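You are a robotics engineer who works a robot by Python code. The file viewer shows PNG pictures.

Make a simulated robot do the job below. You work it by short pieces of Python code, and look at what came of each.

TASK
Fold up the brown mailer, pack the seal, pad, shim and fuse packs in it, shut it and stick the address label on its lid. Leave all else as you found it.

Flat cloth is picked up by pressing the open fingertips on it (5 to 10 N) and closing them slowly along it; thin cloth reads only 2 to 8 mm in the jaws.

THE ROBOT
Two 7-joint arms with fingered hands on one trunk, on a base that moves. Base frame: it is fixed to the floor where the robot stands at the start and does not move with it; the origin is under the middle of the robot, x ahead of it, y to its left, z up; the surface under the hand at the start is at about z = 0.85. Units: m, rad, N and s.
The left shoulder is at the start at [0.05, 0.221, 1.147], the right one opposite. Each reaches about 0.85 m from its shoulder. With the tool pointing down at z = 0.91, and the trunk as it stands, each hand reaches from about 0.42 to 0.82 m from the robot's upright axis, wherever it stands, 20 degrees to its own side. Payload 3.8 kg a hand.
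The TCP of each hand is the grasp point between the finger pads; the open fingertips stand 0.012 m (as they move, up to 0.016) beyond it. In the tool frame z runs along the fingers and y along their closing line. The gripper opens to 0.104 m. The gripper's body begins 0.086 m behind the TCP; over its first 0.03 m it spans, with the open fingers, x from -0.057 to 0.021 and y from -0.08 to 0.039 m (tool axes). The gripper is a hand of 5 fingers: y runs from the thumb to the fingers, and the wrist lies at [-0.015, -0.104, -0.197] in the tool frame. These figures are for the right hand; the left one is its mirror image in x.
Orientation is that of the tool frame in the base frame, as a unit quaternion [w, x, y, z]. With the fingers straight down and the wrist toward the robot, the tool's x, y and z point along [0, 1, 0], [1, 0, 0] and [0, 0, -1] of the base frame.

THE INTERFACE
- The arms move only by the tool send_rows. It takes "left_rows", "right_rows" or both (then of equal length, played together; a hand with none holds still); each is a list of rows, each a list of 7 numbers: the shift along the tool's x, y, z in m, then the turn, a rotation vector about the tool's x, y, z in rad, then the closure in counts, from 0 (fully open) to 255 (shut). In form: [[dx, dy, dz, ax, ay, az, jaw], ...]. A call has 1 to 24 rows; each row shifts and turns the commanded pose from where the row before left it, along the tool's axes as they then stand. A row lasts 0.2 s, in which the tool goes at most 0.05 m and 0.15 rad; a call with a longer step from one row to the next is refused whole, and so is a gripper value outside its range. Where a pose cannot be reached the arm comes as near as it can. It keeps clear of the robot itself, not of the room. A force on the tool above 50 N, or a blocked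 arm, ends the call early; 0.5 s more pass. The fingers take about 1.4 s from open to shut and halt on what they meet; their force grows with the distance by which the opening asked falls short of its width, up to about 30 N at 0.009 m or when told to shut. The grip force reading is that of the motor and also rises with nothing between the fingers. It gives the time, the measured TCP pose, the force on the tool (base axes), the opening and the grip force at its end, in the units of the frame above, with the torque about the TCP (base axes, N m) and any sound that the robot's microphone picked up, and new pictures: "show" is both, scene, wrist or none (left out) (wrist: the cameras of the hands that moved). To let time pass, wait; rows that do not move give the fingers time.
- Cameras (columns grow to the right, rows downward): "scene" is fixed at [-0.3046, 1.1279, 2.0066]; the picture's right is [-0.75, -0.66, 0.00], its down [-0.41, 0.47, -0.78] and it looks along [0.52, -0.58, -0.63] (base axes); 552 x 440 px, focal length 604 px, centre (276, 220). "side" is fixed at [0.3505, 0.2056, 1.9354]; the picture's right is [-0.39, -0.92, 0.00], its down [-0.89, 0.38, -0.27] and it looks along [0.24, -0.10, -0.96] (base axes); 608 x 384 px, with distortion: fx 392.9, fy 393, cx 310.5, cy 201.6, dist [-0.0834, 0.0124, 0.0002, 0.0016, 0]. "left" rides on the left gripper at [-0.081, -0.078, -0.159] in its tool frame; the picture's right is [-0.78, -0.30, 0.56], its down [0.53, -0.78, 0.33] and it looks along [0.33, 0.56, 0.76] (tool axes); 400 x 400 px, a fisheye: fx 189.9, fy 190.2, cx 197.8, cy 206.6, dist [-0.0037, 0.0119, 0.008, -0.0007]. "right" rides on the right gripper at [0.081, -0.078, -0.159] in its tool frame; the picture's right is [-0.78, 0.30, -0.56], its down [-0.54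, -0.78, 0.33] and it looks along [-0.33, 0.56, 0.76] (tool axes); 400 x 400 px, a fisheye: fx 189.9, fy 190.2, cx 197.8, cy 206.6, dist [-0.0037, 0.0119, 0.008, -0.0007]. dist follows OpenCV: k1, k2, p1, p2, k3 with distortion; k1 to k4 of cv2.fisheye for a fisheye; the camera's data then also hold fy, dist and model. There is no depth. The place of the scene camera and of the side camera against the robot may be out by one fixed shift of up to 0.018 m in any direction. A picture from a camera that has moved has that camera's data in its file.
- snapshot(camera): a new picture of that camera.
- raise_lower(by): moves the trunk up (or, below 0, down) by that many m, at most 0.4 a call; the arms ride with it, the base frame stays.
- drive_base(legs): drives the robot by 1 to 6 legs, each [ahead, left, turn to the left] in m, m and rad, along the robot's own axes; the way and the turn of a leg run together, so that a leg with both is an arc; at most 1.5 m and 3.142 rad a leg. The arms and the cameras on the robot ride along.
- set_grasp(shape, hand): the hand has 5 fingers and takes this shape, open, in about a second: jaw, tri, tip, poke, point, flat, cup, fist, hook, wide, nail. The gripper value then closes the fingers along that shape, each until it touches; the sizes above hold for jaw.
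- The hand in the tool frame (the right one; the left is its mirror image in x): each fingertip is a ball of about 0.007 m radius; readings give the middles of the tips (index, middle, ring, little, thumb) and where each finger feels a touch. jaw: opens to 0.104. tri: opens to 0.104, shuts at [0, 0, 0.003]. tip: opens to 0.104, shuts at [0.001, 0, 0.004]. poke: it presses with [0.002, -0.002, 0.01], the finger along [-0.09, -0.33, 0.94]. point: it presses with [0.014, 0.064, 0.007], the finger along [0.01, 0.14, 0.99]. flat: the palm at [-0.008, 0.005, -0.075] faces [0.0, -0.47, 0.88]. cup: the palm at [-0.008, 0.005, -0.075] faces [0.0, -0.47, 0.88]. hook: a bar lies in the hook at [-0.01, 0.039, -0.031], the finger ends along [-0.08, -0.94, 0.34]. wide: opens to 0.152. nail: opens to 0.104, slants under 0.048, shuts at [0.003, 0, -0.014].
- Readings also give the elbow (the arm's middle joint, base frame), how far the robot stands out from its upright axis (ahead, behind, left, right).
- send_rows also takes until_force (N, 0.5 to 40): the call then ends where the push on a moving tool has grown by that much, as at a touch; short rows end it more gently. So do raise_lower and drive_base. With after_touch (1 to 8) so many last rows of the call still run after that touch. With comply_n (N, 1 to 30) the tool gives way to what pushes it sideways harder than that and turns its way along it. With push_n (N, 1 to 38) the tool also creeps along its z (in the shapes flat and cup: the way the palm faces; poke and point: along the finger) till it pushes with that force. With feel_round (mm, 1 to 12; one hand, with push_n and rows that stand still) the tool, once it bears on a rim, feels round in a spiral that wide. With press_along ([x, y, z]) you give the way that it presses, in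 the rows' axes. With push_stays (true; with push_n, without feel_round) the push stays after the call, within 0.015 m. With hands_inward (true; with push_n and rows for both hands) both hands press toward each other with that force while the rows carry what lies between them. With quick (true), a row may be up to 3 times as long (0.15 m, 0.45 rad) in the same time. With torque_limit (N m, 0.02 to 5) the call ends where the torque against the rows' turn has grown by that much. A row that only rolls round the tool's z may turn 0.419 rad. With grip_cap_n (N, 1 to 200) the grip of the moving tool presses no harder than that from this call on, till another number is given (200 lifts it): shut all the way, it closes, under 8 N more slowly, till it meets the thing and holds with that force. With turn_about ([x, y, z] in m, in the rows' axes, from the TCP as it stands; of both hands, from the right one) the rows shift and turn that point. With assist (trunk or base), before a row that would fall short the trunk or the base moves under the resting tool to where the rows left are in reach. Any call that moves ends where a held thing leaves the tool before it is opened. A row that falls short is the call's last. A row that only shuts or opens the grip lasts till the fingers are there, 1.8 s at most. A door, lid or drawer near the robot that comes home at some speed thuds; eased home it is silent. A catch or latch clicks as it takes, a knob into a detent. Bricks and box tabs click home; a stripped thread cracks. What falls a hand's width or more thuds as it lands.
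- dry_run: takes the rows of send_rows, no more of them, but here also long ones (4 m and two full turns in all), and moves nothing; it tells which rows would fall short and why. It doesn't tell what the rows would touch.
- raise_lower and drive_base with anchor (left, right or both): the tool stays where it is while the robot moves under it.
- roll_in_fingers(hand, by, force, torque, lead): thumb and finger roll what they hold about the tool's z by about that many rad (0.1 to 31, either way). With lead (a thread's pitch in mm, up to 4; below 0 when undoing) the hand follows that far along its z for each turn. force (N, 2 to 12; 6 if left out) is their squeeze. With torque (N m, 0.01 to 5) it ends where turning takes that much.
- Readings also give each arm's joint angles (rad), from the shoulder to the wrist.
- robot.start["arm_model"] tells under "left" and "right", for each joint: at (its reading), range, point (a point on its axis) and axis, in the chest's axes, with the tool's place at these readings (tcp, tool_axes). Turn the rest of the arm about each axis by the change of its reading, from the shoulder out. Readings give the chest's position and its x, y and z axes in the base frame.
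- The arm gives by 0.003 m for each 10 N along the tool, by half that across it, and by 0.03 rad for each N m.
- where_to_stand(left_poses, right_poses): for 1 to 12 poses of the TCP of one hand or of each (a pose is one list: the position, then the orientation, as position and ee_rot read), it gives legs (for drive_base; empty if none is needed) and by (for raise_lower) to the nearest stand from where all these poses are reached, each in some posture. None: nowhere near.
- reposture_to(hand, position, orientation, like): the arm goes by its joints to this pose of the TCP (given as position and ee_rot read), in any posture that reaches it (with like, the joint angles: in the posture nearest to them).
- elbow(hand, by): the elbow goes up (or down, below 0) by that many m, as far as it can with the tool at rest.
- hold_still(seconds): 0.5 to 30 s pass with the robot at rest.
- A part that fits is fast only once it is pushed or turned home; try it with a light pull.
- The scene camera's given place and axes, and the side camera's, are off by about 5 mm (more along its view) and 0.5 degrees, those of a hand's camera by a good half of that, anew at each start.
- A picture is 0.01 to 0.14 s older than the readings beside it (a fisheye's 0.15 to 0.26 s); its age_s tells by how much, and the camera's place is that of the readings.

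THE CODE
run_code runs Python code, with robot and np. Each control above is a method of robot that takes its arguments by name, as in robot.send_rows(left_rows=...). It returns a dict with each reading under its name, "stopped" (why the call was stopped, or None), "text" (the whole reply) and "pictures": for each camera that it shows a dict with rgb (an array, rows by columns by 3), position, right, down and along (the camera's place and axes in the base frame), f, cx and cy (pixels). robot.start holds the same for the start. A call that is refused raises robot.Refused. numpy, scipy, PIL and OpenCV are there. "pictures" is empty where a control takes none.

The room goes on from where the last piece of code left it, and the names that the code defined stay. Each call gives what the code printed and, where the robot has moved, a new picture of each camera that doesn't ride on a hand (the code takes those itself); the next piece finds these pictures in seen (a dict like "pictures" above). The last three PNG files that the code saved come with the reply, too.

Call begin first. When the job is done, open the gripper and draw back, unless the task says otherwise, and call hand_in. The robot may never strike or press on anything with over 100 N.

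Request:
begin()

```text
The code runs in /workdir/runs/start0.
time: 0.0
left_position: [0.557, 0.1402, 1.1013]
left_ee_rot: [-0.001, 0.707, 0.708, -0.001]
left_contact_force: [-1.0, 0.3, -0.6]
left_moment: [-0.02, 0.0, -0.04]
left_finger_gap: 0.1037
left_gripper_force: 0.1
left_shape: jaw
left_fingertips: [[-0.0054, 0.0587, 0.0032], [0.0114, 0.059, 0.005], [0.0281, 0.0605, -0.0003], [0.0426, 0.0573, -0.019], [0.0002, -0.0592, 0.002]]
left_joint angles: [1.272, 0.401, -0.522, 1.789, 0.621, -1.988, 0.621]
left_elbow: [0.3101, 0.3225, 1.0534]
right_position: [0.4637, -0.2407, 1.1145]
right_ee_rot: [0.0, 0.707, 0.707, 0.001]
right_contact_force: [-0.3, 0.5, 0.1]
right_moment: [-0.02, 0.02, 0.01]
right_finger_gap: 0.1033
right_gripper_force: 0.1
right_shape: jaw
right_fingertips: [[0.0058, 0.0579, 0.0032], [-0.0108, 0.059, 0.0043], [-0.0283, 0.0589, 0.0], [-0.0428, 0.0564, -0.0186], [0.0007, -0.0586, 0.0021]]
right_joint angles: [-0.028, 2.11, 0.545, 2.142, 1.712, -1.094, 0.883]
right_elbow: [0.1066, -0.4624, 1.3026]
trunk travel left (down, up): [-0.225, 0.231]
robot x, y, heading: [0.0006, -0.0027, 0.002]
stands out: [0.633, 0.316, 0.396, 0.543]
chest position: [0.0113, 0.0006, 1.1533]
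chest axes: [[0.99, 0.0, -0.1411], [0.0, 1.0, 0.0], [0.1411, 0.0, 0.99]]
at 0 s; pictures: scene, side
```

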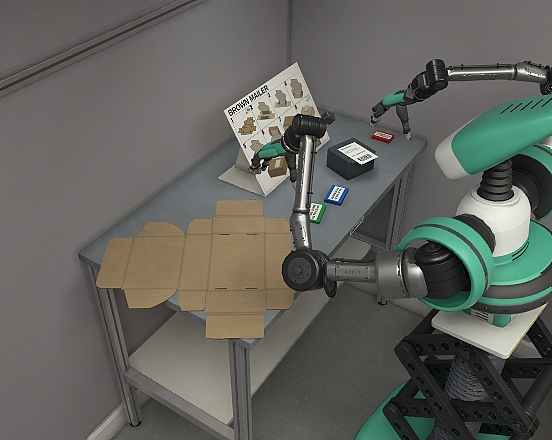

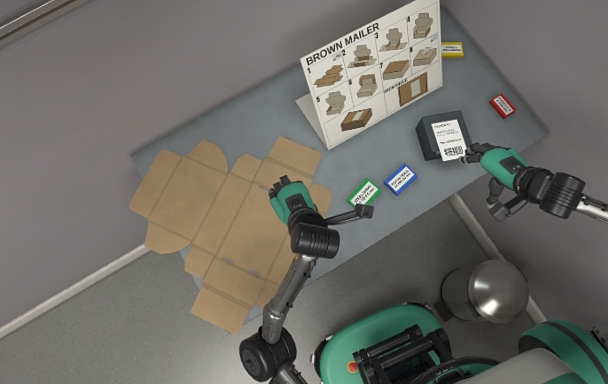

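```python
import numpy as np, cv2
from PIL import Image
s=robot.start
print(s.keys())
print(s['arm_model'])
for k,v in s['pictures'].items():
    print(k,{a:(b if a!='rgb' else b.shape) for a,b in v.items()})
def save(img,name,scale=1):
    im=Image.fromarray(img)
    if scale!=1: im=im.resize((int(im.width*scale),int(im.height*scale)),Image.LANCZOS)
    im.save(name)
r=robot.snapshot(camera='left'); print(r.keys()); L=r['pictures']['left']
r=robot.snapshot(camera='right'); R=r['pictures']['right']
save(L['rgb'],'l.png',2);save(R['rgb'],'r.png',2)
save(s['pictures']['side']['rgb'],'s.png',2.5)
```

```text
dict_keys(['stopped', 'text', 'time', 'left_position', 'left_ee_rot', 'left_contact_force', 'left_moment', 'left_finger_gap', 'left_gripper_force', 'left_shape', 'left_fingertips', 'left_joint angles', 'left_elbow', 'right_position', 'right_ee_rot', 'right_contact_force', 'right_moment', 'right_finger_gap', 'right_gripper_force', 'right_shape', 'right_fingertips', 'right_joint angles', 'right_elbow', 'trunk travel left (down, up)', 'robot x, y, heading', 'stands out', 'chest position', 'chest axes', 'pictures', 'arm_model'])
{'left': {'at': [1.27304, 0.40143, -0.52116, 1.78914, 0.62116, -1.98723, 0.62151], 'range': [[-1.15192, 2.96706], [-0.40143, 2.56563], [-2.56563, 2.56563], [0.03491, 2.51327], [-2.86234, 2.86234], [-2.00713, 2.00713], [-3.00197, 3.00197]], 'point': [[0.0397, 0.1521, 0.0002], [0.0397, 0.2211, 0.0002], [0.1168, 0.2554, -0.0234], [0.3097, 0.3217, -0.0558], [0.363, 0.2742, 0.0266], [0.4164, 0.1556, 0.2078], [0.4553, 0.1556, 0.169]], 'axis': [[0.0, -1.0, 0.0], [0.2932, 0.0, 0.9561], [-0.8801, -0.3907, 0.2699], [0.178, -0.7983, -0.5753], [-0.2391, 0.532, -0.8123], [-0.4107, -0.8135, -0.4118], [-0.7079, -0.0002, 0.7063]], 'slides': [False, False, False, False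, False, False, False], 'tcp': [0.5475, 0.1406, 0.0272], 'tool_axes': [[-0.0007, 1.0, -0.0004], [0.9901, 0.0008, 0.1403], [0.1403, -0.0003, -0.9901]]}, 'right': {'at': [-0.0288, 2.11098, 0.54507, 2.14134, 1.71234, -1.09502, 0.88383], 'range': [[-1.15192, 2.96706], [-0.40143, 2.56563], [-2.56563, 2.56563], [0.03491, 2.51327], [-2.86234, 2.86234], [-2.00713, 2.00713], [-3.00197, 3.00197]], 'point': [[0.0397, -0.152, 0.0002], [0.0397, -0.2211, 0.0002], [0.041, -0.2962, 0.0453], [0.0696, -0.4636, 0.1628], [0.1596, -0.4085, 0.1902], [0.3207, -0.2552, 0.2072], [0.3596, -0.2552, 0.1683]], 'axis': [[0.0, -1.0, 0.0], [-0.9996, 0.0, 0.0285], [0.0146, -0.8576, 0.5141], [-0.4973, 0.4398, 0.7478], [0.7221, 0.6876, 0.0759], [0.5462, -0.634, 0.5475], [0.7082, 0.0004, -0.706]], 'slides': [False, False, False, False, False, False, False], 'tcp': [0.4518, -0.2401, 0.0266], 'tool_axes': [[-0.0004, 1.0, 0.0001], [0.9901, 0.0004, 0.1407], [0.1407, 0.0002, -0.9901]]}}
scene {'position': array([-0.3046,  1.1279,  2.0066]), 'right': array([-0.7504, -0.661 ,  0.    ]), 'down': array([-0.4141,  0.4701, -0.7794]), 'along': array([ 0.5152, -0.5849, -0.6265]), 'f': 604.4, 'cx': 276.0, 'cy': 220.0, 'age_s': 0.033, 'rgb': (440, 552, 3)}
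right {'position': array([ 0.3829, -0.1614,  1.2733]), 'right': array([ 0.2968, -0.7761,  0.5564]), 'down': array([-0.7763, -0.5353, -0.3327]), 'along': array([ 0.556 , -0.3332, -0.7614]), 'f': 189.9, 'cx': 197.8, 'cy': 206.6, 'fy': 190.2, 'dist': array([-0.0037,  0.0119,  0.008 , -0.0007]), 'model': 'fisheye', 'age_s': 0.232, 'rgb': (400, 400, 3)}
left {'position': array([0.4792, 0.0593, 1.2609]), 'right': array([-0.2954, -0.7769, -0.556 ]), 'down': array([-0.7775,  0.5337, -0.3326]), 'along': array([ 0.5552,  0.334 , -0.7617]), 'f': 189.9, 'cx': 197.8, 'cy': 206.6, 'fy': 190.2, 'dist': array([-0.0037,  0.0119,  0.008 , -0.0007]), 'model': 'fisheye', 'age_s': 0.245, 'rgb': (400, 400, 3)}
side {'position': array([0.3505, 0.2056, 1.9354]), 'right': array([-0.3935, -0.9193,  0.    ]), 'down': array([-0.8864,  0.3795, -0.265 ]), 'along': array([ 0.2437, -0.1043, -0.9642]), 'f': 392.9, 'cx': 310.5, 'cy': 201.6, 'fy': 393.0, 'dist': array([-0.0834,  0.0124,  0.0002,  0.0016,  0.    ]), 'model': 'radial', 'age_s': 0.017, 'rgb': (384, 608, 3)}
dict_keys(['stopped', 'text', 'taken', 'pictures'])
at 0 s; pictures: l.png, r.png, s.png
```

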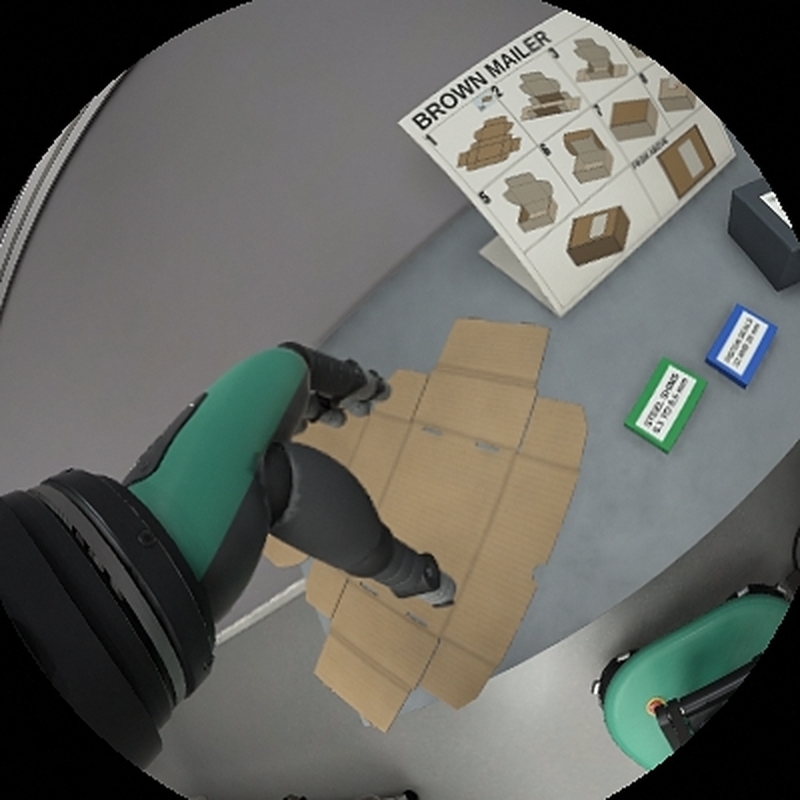

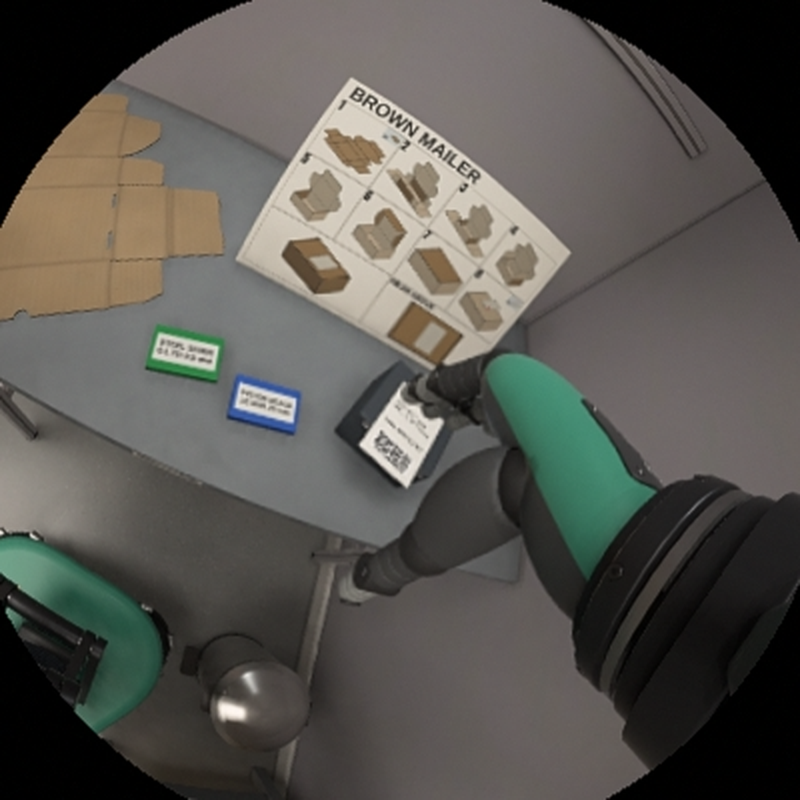

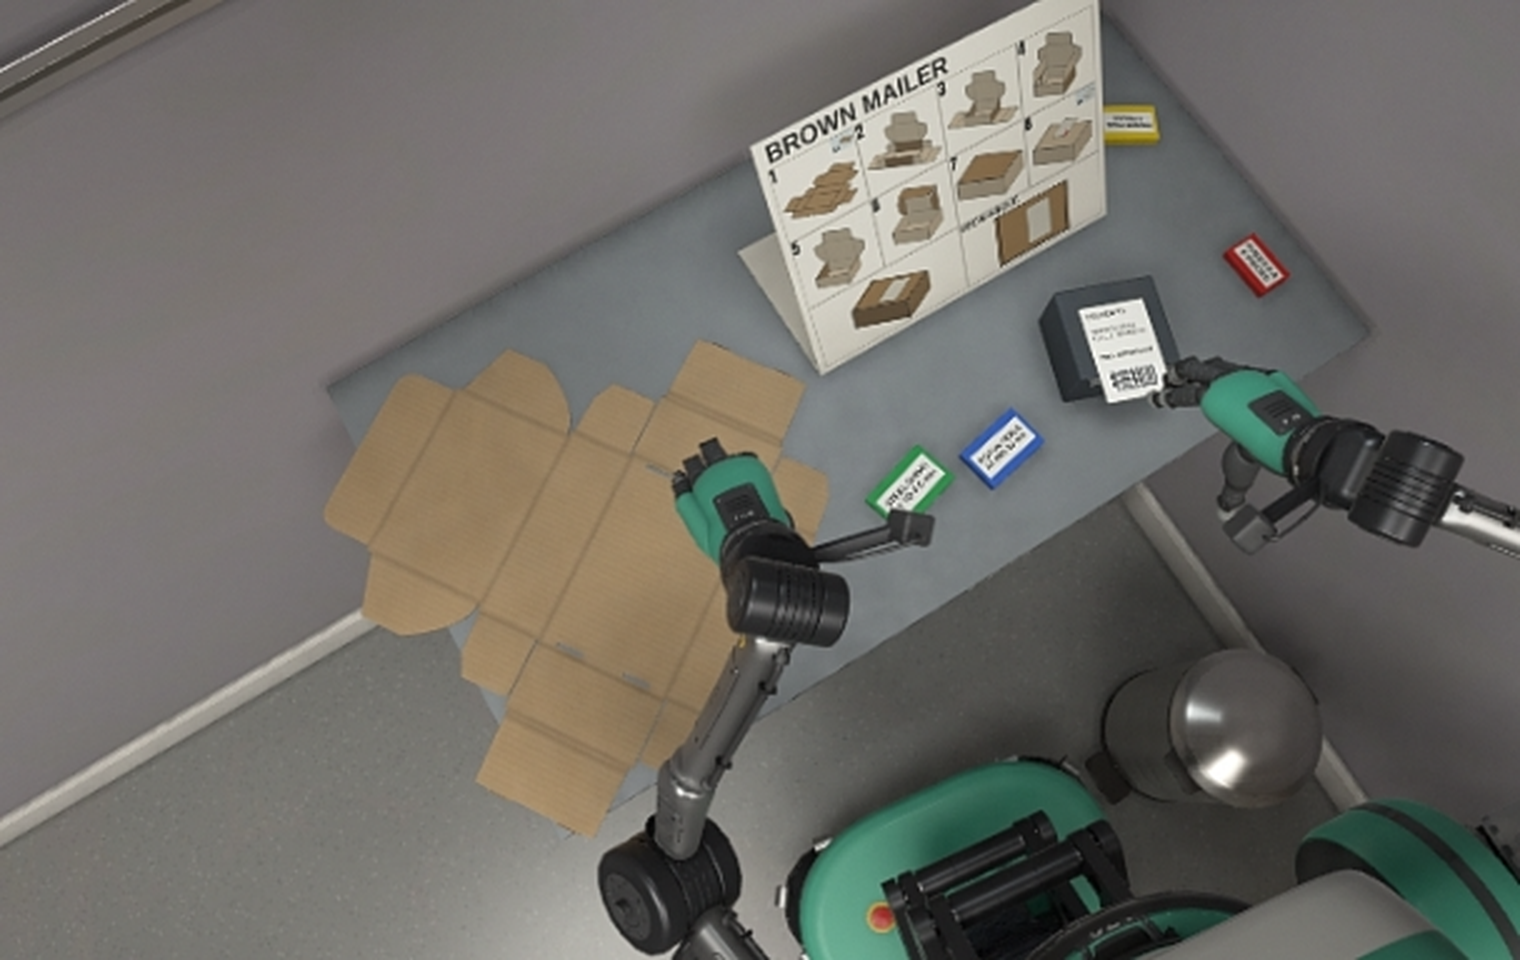

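```python
from scipy.spatial.transform import Rotation as Rot
np.set_printoptions(precision=4,suppress=True,linewidth=160)
def project(cam,P):
    P=np.atleast_2d(np.array(P,float))-cam['position']
    X=P@cam['right'];Y=P@cam['down'];Z=P@cam['along']
    fx=cam['f'];fy=cam.get('fy',fx);m=cam.get('model')
    if m=='fisheye':
        r=np.hypot(X,Y);th=np.arctan2(r,Z);k=cam['dist']
        td=th*(1+k[0]*th**2+k[1]*th**4+k[2]*th**6+k[3]*th**8)
        sc=td/np.maximum(r,1e-9)
        return np.c_[cam['cx']+fx*X*sc,cam['cy']+fy*Y*sc]
    x=X/Z;y=Y/Z
    if m=='radial':
        k1,k2,p1,p2,k3=cam['dist'];r2=x*x+y*y
        c=1+k1*r2+k2*r2**2+k3*r2**3
        x,y=x*c+2*p1*x*y+p2*(r2+2*x*x),y*c+p1*(r2+2*y*y)+2*p2*x*y
    return np.c_[cam['cx']+fx*x,cam['cy']+fy*y]
def ray(cam,u,v):
    fx=cam['f'];fy=cam.get('fy',fx);m=cam.get('model')
    K=np.array([[fx,0,cam['cx']],[0,fy,cam['cy']],[0,0,1.]])
    if m=='fisheye':
        x=(u-cam['cx'])/fx;y=(v-cam['cy'])/fy;td=np.hypot(x,y);th=td;k=cam['dist']
        for i in range(30):
            th=td/(1+k[0]*th**2+k[1]*th**4+k[2]*th**6+k[3]*th**8)
        d=np.array([x/max(td,1e-9)*np.sin(th),y/max(td,1e-9)*np.sin(th),np.cos(th)])
    elif m=='radial':
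        p=cv2.undistortPoints(np.array([[[u,v]]],float),K,np.array(cam['dist']))[0,0];d=np.array([p[0],p[1],1])
    else: d=np.array([(u-cam['cx'])/fx,(v-cam['cy'])/fy,1])
    d=d[0]*cam['right']+d[1]*cam['down']+d[2]*cam['along']
    return d/np.linalg.norm(d)
def unproj(cam,u,v,z=0.85):
    d=ray(cam,u,v);t=(z-cam['position'][2])/d[2]
    return cam['position']+t*d
def tri(obs):
    A=np.zeros((3,3));b=np.zeros(3)
    for cam,u,v in obs:
        d=ray(cam,u,v);M=np.eye(3)-np.outer(d,d);A+=M;b+=M@cam['position']
    p=np.linalg.solve(A,b)
    return p,[float(np.linalg.norm(np.cross(p-c['position'],ray(c,u,v)))) for c,u,v in obs]
def ortho(cam,xr,yr,z=0.85,res=0.001,grid=0.05,name=None):
    xs=np.arange(xr[1],xr[0],-res);ys=np.arange(yr[1],yr[0],-res)
    X,Y=np.meshgrid(xs,ys,indexing='ij')
    uv=project(cam,np.c_[X.ravel(),Y.ravel(),np.full(X.size,z)]).astype(np.float32)
    img=cv2.remap(cam['rgb'],uv[:,0].reshape(X.shape),uv[:,1].reshape(X.shape),cv2.INTER_CUBIC)
    img=np.ascontiguousarray(img)
    if grid:
        ov=img.copy()
        for x in np.arange(np.ceil(xr[0]/grid)*grid,xr[1],grid):
            i=int(round((xr[1]-x)/res));cv2.line(ov,(0,i),(img.shape[1],i),(0,255,255),1)
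        for y in np.arange(np.ceil(yr[0]/grid)*grid,yr[1],grid):
            j=int(round((yr[1]-y)/res));cv2.line(ov,(j,0),(j,img.shape[0]),(0,255,255),1)
        img=cv2.addWeighted(ov,0.25,img,0.75,0)
        for x in np.arange(np.ceil(xr[0]/grid)*grid,xr[1],grid):
            i=int(round((xr[1]-x)/res));cv2.putText(img,'%.2f'%x,(2,i-2),0,0.4,(255,255,0),1)
        for y in np.arange(np.ceil(yr[0]/grid)*grid,yr[1],grid):
            j=int(round((yr[1]-y)/res));cv2.putText(img,'%.2f'%y,(j+2,12),0,0.4,(255,255,0),1)
    if name: Image.fromarray(img).save(name)
    return img
P0=s['pictures']
ortho(P0['side'],(0.2,1.2),(-0.6,0.8),name='o1.png')
ortho(P0['scene'],(0.2,1.2),(-0.6,0.8),name='o2.png')
ortho(L,(0.2,1.2),(-0.6,0.8),name='o3.png')
```

```text
at 0 s; pictures: o1.png, o2.png, o3.png
```

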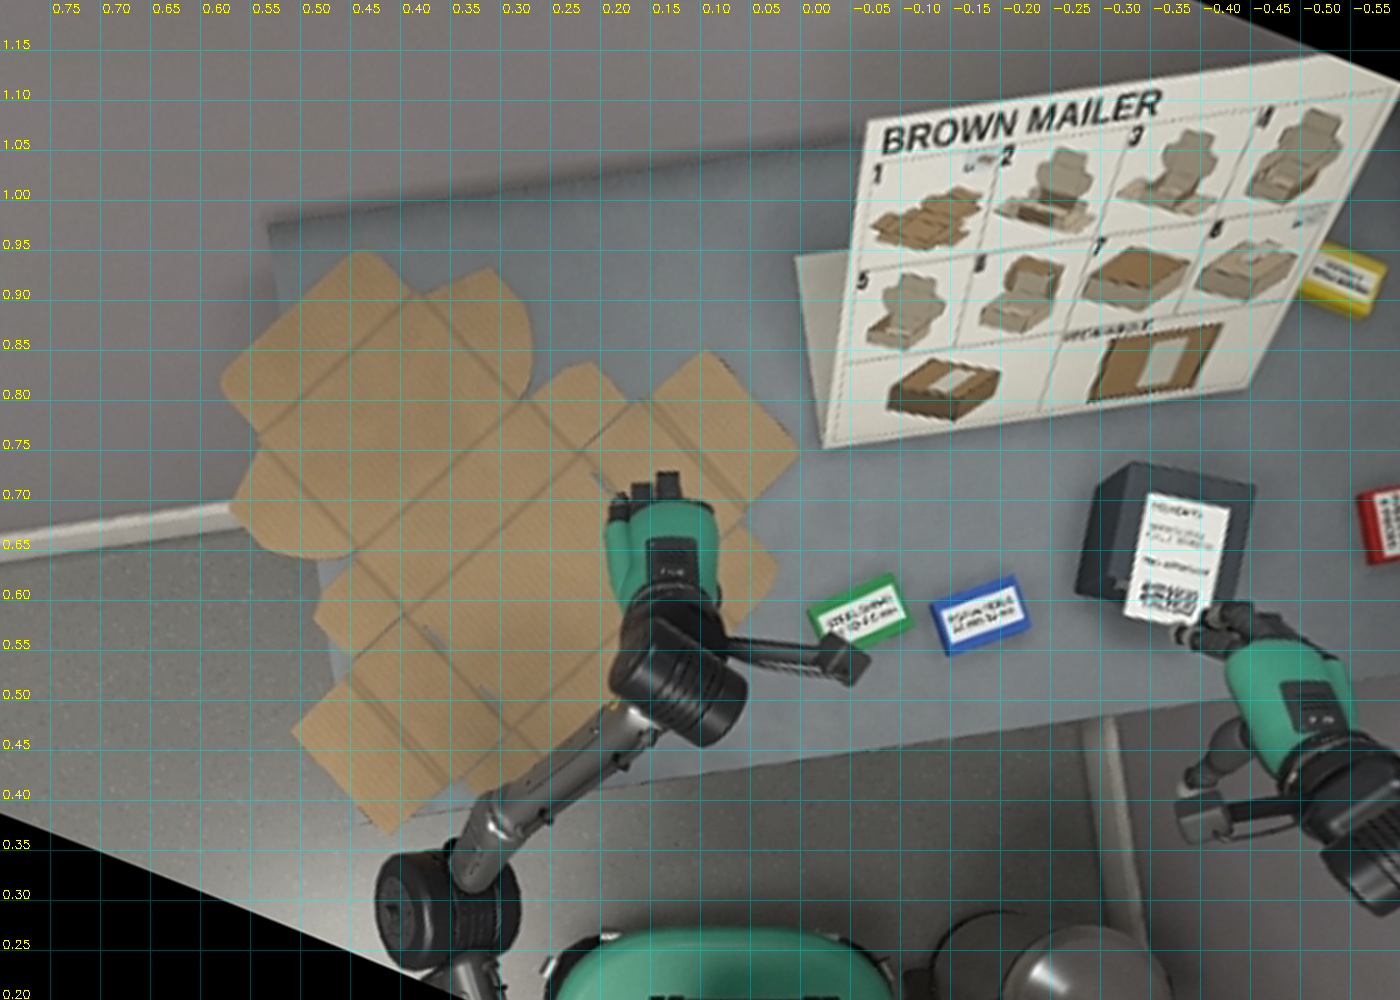

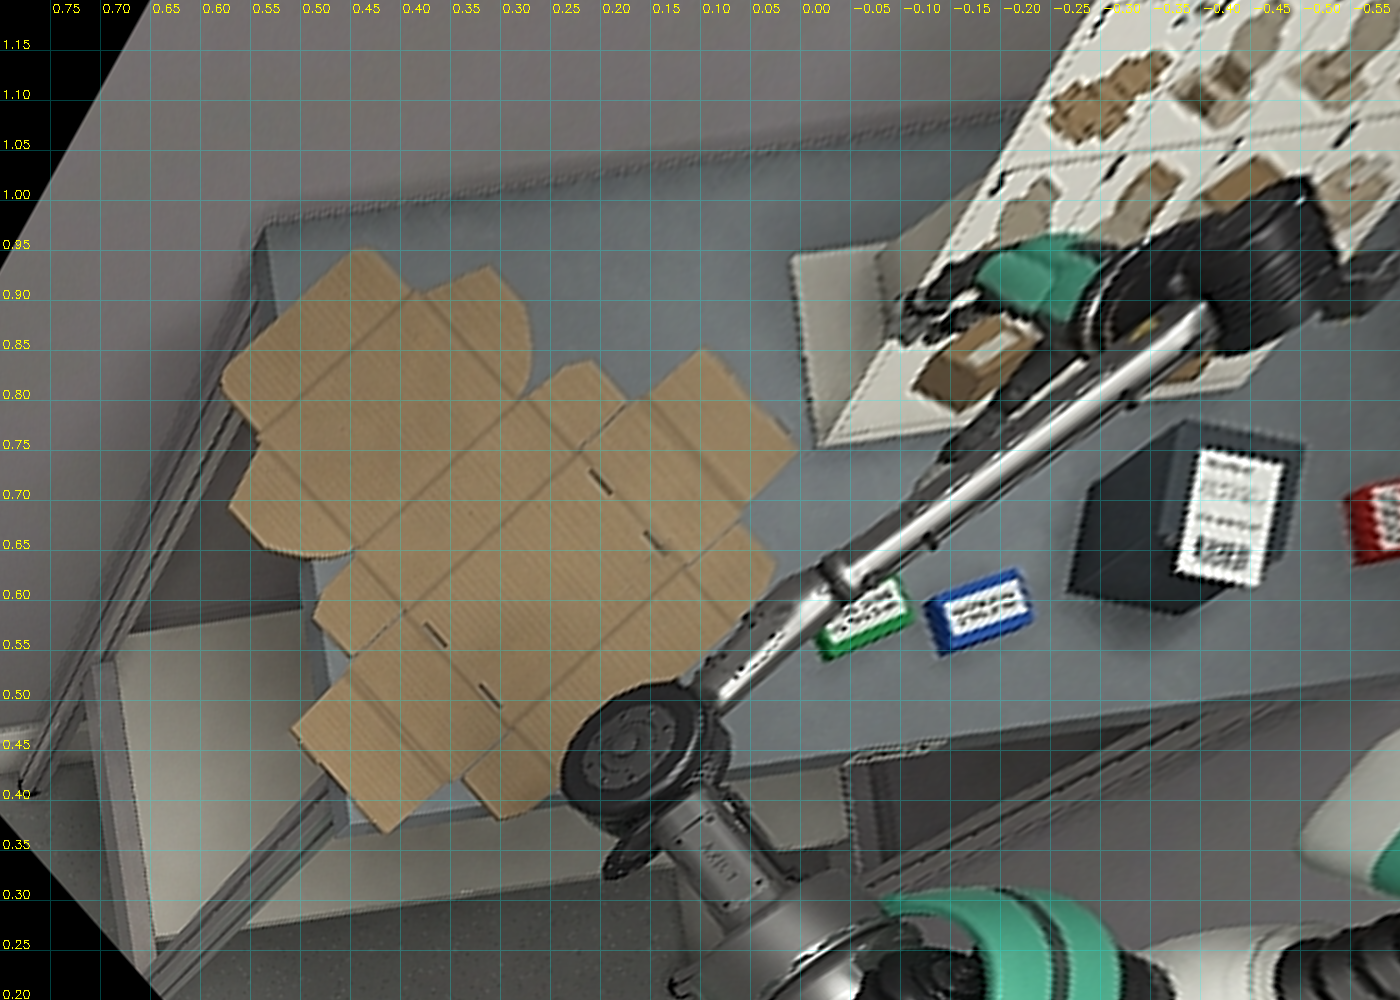

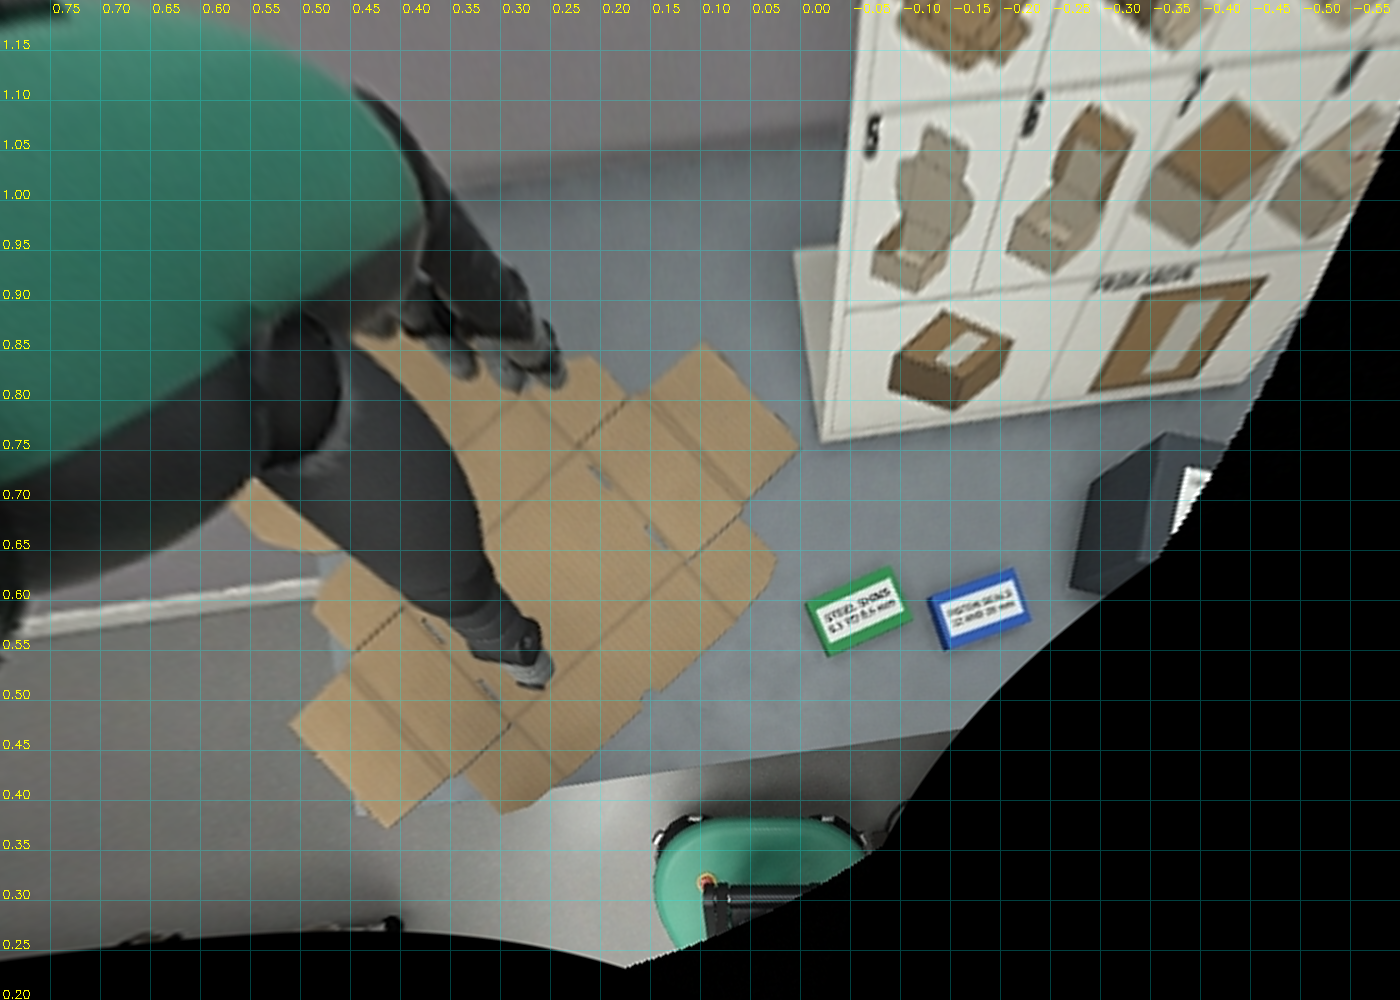

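```python
S=P0['side'];SC=P0['scene']
print(tri([(S,752/2.5,146/2.5),(L,400/2,122/2),(R,351/2,77/2)]))
print(tri([(S,822/2.5,374/2.5),(L,560/2,317/2),(R,236/2,259/2)]))
print(tri([(S,1107/2.5,215/2.5),(L,735/2,155/2)]))
print(tri([(SC,297,62),(R,571/2,252/2)]))
st=dict(s)
def q2R(q): return Rot.from_quat([q[1],q[2],q[3],q[0]]).as_matrix()
def R2q(M):
    q=Rot.from_matrix(M).as_quat();return [float(q[3]),float(q[0]),float(q[1]),float(q[2])]
def pose(h): return np.array(st[h+'_position']),q2R(st[h+'_ee_rot'])
JAW={'left':0,'right':0}
def upd(r):
    for k,v in r.items():
        if k!='pictures': st[k]=v
    return r
def rep(h=None):
    for hh in ([h] if h else ['left','right']):
        p,M=pose(hh)
        print(hh,'p',p,'z',M[:,2].round(2),'y',M[:,1].round(2),'F',st[hh+'_contact_force'],'gap',st[hh+'_finger_gap'],'gf',st[hh+'_gripper_force'])
    if st.get('stopped'): print('STOPPED',st['stopped'])
def mkrows(p0,R0,wps,step=0.04,astep=0.12,jaw=0,n=None):
    # wps: list of (p,R[,jaw[,n]])
    rows=[];p,M=p0.copy(),R0.copy()
    for w in wps:
        p1=np.array(w[0],float) if w[0] is not None else p;M1=w[1] if w[1] is not None else M
        j1=w[2] if len(w)>2 and w[2] is not None else jaw
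        rv=Rot.from_matrix(M.T@M1).as_rotvec()
        k=max(1,int(np.ceil(np.linalg.norm(p1-p)/step-1e-6)),int(np.ceil(np.linalg.norm(rv)/astep-1e-6)))
        if len(w)>3 and w[3]: k=w[3]
        d=(p1-p)/k
        for i in range(k):
            rows.append(list(map(float,list(M.T@d)+list(rv/k)))+[float(j1)])
            M=M@Rot.from_rotvec(rv/k).as_matrix()
        p=p1;M=M1;jaw=j1
    return rows
def path(h,wps,step=0.04,astep=0.12,quiet=False,start=None,**kw):
    p,M=pose(h) if start is None else start
    rows=mkrows(p,M,wps,step,astep,JAW[h])
    for i in range(0,len(rows),24):
        r=upd(robot.send_rows(**{h+'_rows':rows[i:i+24]},**kw))
        JAW[h]=rows[min(i+23,len(rows)-1)][6]
        if r['stopped']: break
    if not quiet: rep(h)
    return r
def move(h,p=None,M=None,jaw=None,**kw): return path(h,[(p,M,jaw)],**kw)
def dry(h,wps):
    p,M=pose(h);rows=mkrows(p,M,wps,10,10,JAW[h])
    return robot.dry_run(**{h+'_rows':rows})['text']
def snap(c): return robot.snapshot(camera=c)['pictures'][c]
Rdown=np.array([[0,1,0],[1,0,0],[0,0,-1.]]).T
def Rz(a): return Rot.from_euler('z',a,degrees=True).as_matrix()
def Rax(ax,a): return Rot.from_rotvec(np.array(ax,float)/np.linalg.norm(ax)*np.radians(a)).as_matrix()
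rep()
```

```text
(array([ 0.9017, -0.0034,  1.113 ]), [0.0009321673003877264, 0.0014656356027700085, 0.0006253156032399133])
(array([ 0.7536, -0.0236,  0.8518]), [0.003281792085860397, 0.003967071652797473, 0.002535213122104633])
(array([ 0.8153, -0.4461,  0.8464]), [0.005242434418894533, 0.005242434418894684])
(array([ 0.9571, -0.4158,  1.1142]), [0.0005566512165899842, 0.0005566512165902404])
left p [0.557  0.1402 1.1013] z [-0. -0. -1.] y [ 1.  0. -0.] F [-1.0, 0.3, -0.6] gap 0.1037 gf 0.1
right p [ 0.4637 -0.2407  1.1145] z [ 0.  0. -1.] y [ 1. -0.  0.] F [-0.3, 0.5, 0.1] gap 0.1033 gf 0.1
at 0 s; pictures: none, as the robot has not moved
```

```python
print(dry('right',[((0.75,-0.22,1.02),Rdown)]))
move('right',(0.62,-0.22,1.08),Rdown,jaw=255)
move('right',(0.75,-0.19,1.02),Rdown,jaw=255)
C1=snap('right')
def cardview(cam,name,res=0.0003):
    o=np.array([0.9017,-0.0034,1.113]);ex=np.array([0.0617,-0.4225,0]);ey=np.array([0.7536,-0.0236,0.85])-o
    W=int(0.427/res);H=int(0.302/res)
    a,b=np.meshgrid(np.linspace(0,1,W),np.linspace(0,1,H))
    P=o+a.reshape(-1,1)*ex+b.reshape(-1,1)*ey
    uv=project(cam,P).astype(np.float32)
    img=cv2.remap(cam['rgb'],uv[:,0].reshape(H,W),uv[:,1].reshape(H,W),cv2.INTER_CUBIC)
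    Image.fromarray(img).save(name)
save(C1['rgb'],'r.png',2);cardview(C1,'c.png')
```

```text
right hand would fall short: row 1 (row 1: joint 1, 2 at its end (1 is at the shoulder); short by 0.038 m and 0.0 rad; another posture of the arm reaches the last pose; with assist the robot looks for a place from which the rows are in reach)
right fingertips at the last pose, as now bent (base frame): [[0.806, -0.213, 1.017], [0.807, -0.23, 1.016], [0.807, -0.247, 1.02], [0.805, -0.262, 1.039], [0.689, -0.219, 1.018]]
right p [ 0.6191 -0.2206  1.0821] z [ 0.  0. -1.] y [ 1. -0.  0.] F [-0.4, -0.1, -0.1] gap 0.0408 gf 0.1
right p [ 0.7023 -0.2     1.0402] z [-0.  0. -1.] y [ 1.  0. -0.] F [-0.1, 0.4, -1.7] gap 0.0 gf 30.2
at 4 s; pictures: scene, side, r.png, c.png
```

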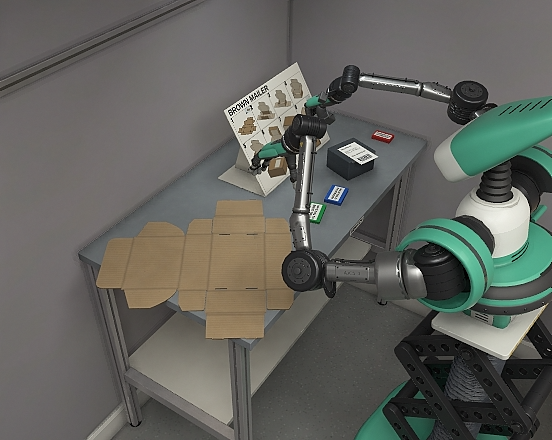

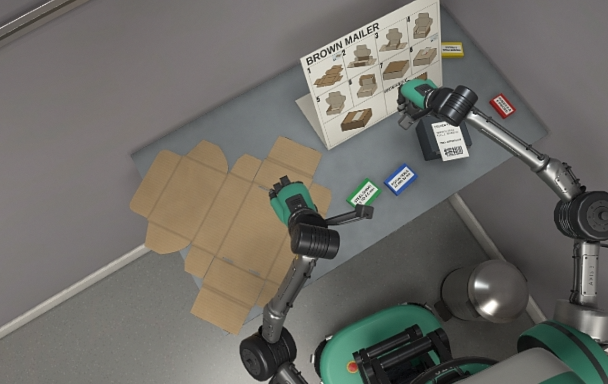

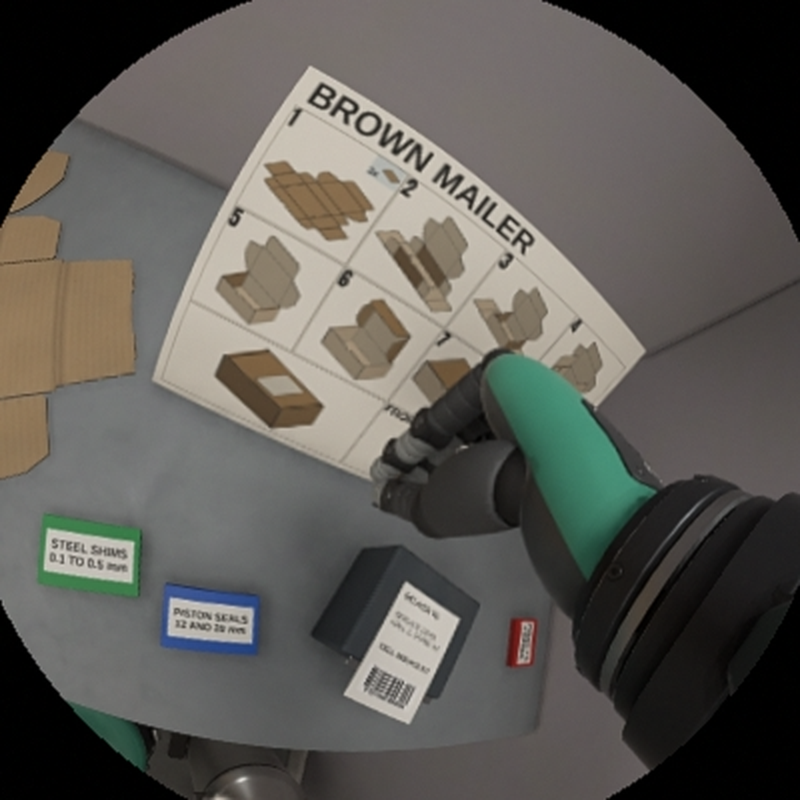

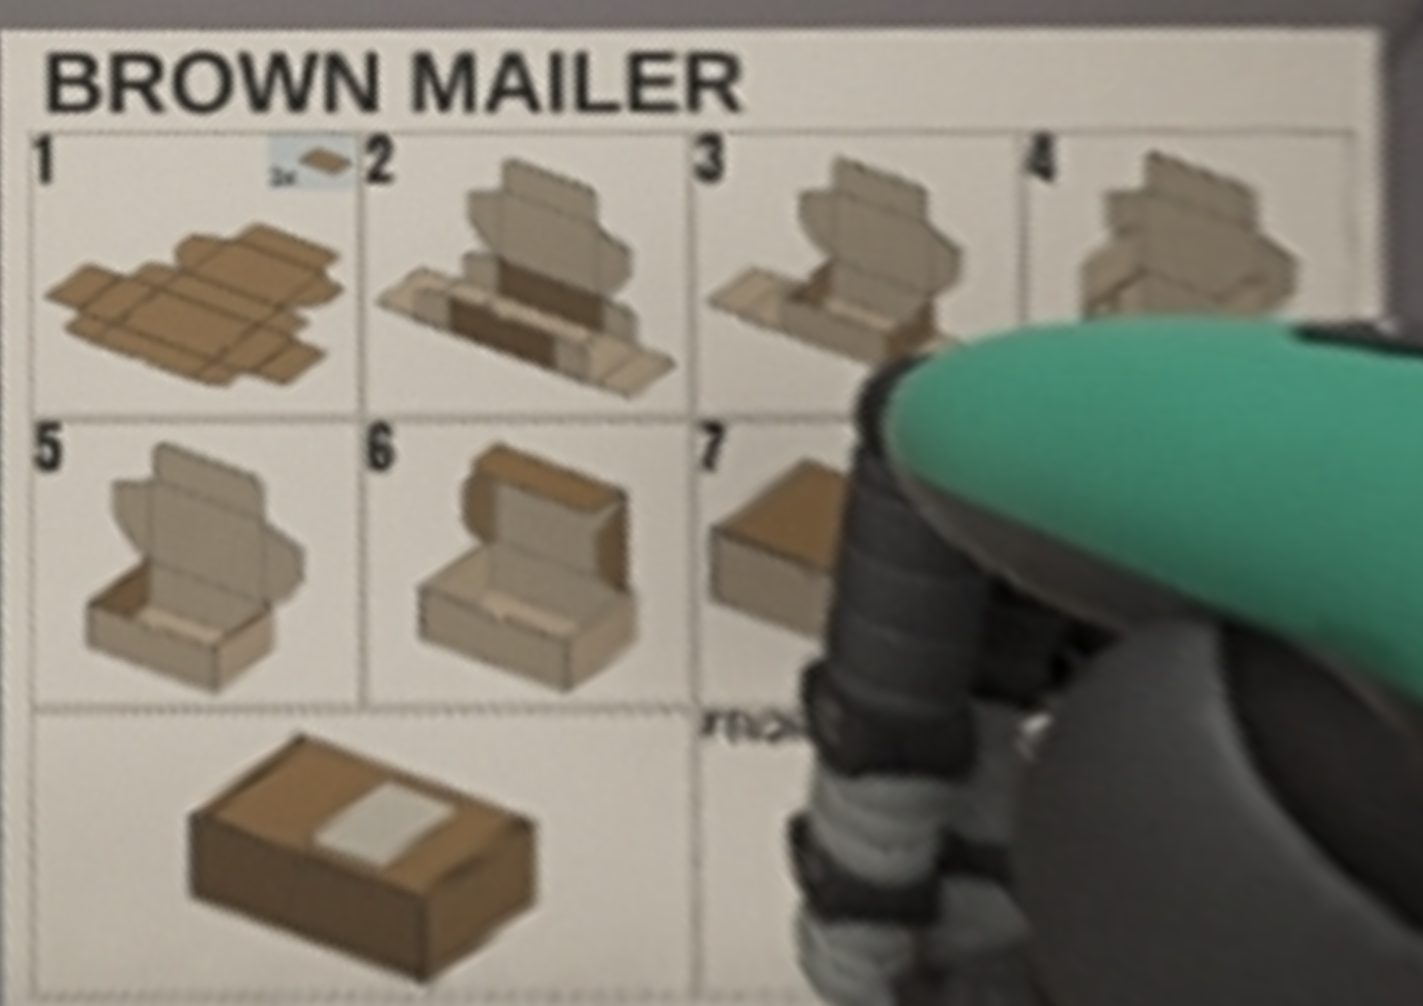

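```python
move('right',(0.68,-0.30,1.06),Rdown)
move('right',(0.68,-0.46,1.0),Rdown)
C2=snap('right')
save(C2['rgb'],'r.png',2);cardview(C2,'c.png')
print(st['right_joint angles'],st['right_elbow'])
```

```text
right p [ 0.6843 -0.3013  1.0593] z [ 0.   -0.01 -1.  ] y [ 1.  0. -0.] F [-0.4, 0.0, 0.5] gap 0.0 gf 29.7
right p [ 0.6738 -0.4603  1.    ] z [ 0.    0.01 -1.  ] y [ 1.   -0.01  0.  ] F [-0.5, -0.4, 0.5] gap 0.0 gf 29.5
[-1.005, 2.244, 0.946, 0.953, 1.984, -0.846, -0.049] [0.2433, -0.4365, 1.2137]
at 7 s; pictures: scene, side, r.png, c.png
```

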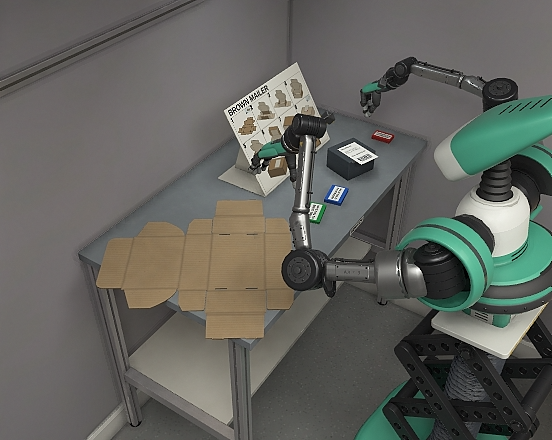

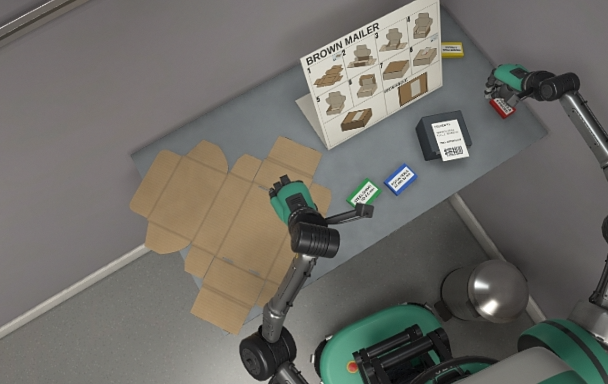

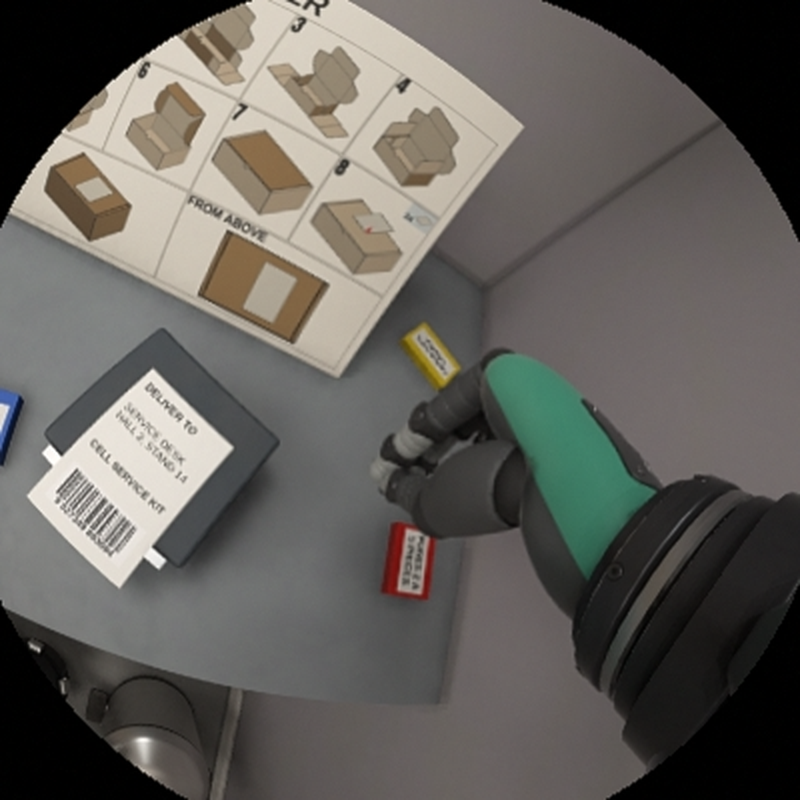

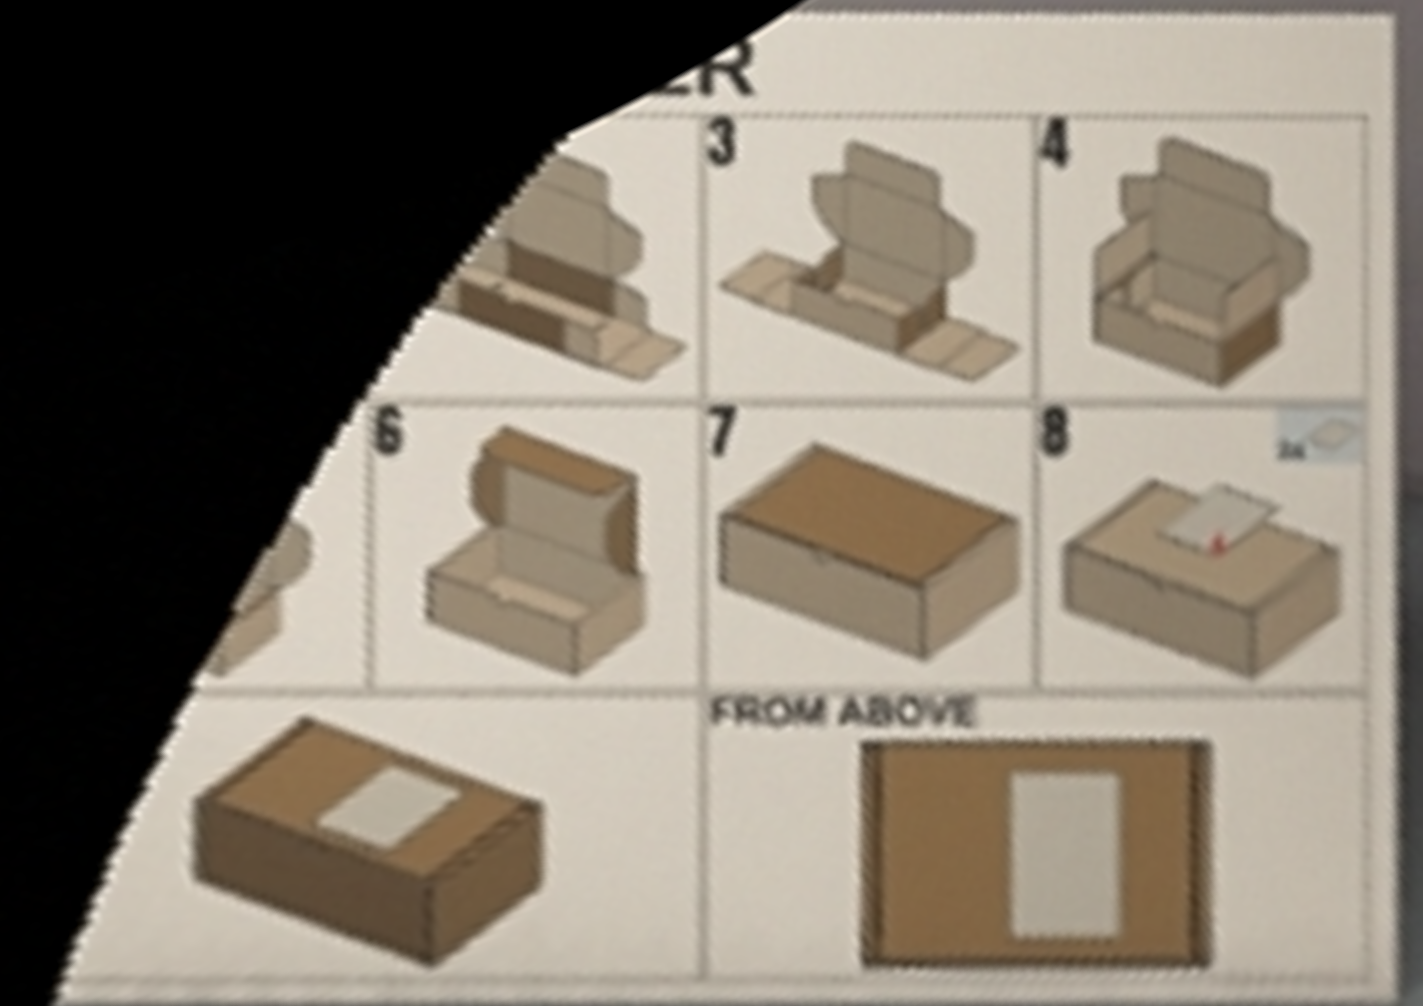

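```python
move('right',(0.5,-0.35,1.10),Rdown)
move('left',(0.56,0.36,1.02),Rz(20)@Rdown,jaw=255)
C3=snap('left');save(C3['rgb'],'l.png',2)
move('left',(0.45,0.55,1.05),Rz(20)@Rdown,jaw=255)
C4=snap('left');save(C4['rgb'],'l2.png',2)
S1=snap('side');SC1=snap('scene')
ortho(S1,(0.33,1.0),(-0.05,0.65),res=0.0006,name='o1.png')
print(st['left_joint angles'],st['left_elbow'])
```

```text
right p [ 0.5017 -0.3476  1.0992] z [ 0. -0. -1.] y [1. 0. 0.] F [-0.7, -0.3, -0.4] gap 0.0 gf 29.7
left p [0.5642 0.3608 1.0199] z [ 0.  0. -1.] y [0.94 0.34 0.  ] F [0.0, 0.0, 0.7] gap 0.0522 gf 0.1
left p [0.4473 0.5496 1.0475] z [ 0. -0. -1.] y [0.94 0.34 0.  ] F [-0.3, -0.4, -0.4] gap 0.0001 gf 30.1
[0.145, 1.197, 0.599, 1.785, 1.059, -1.588, 0.272] [0.0737, 0.498, 1.0579]
at 14 s; pictures: scene, side, l.png, l2.png, o1.png
```

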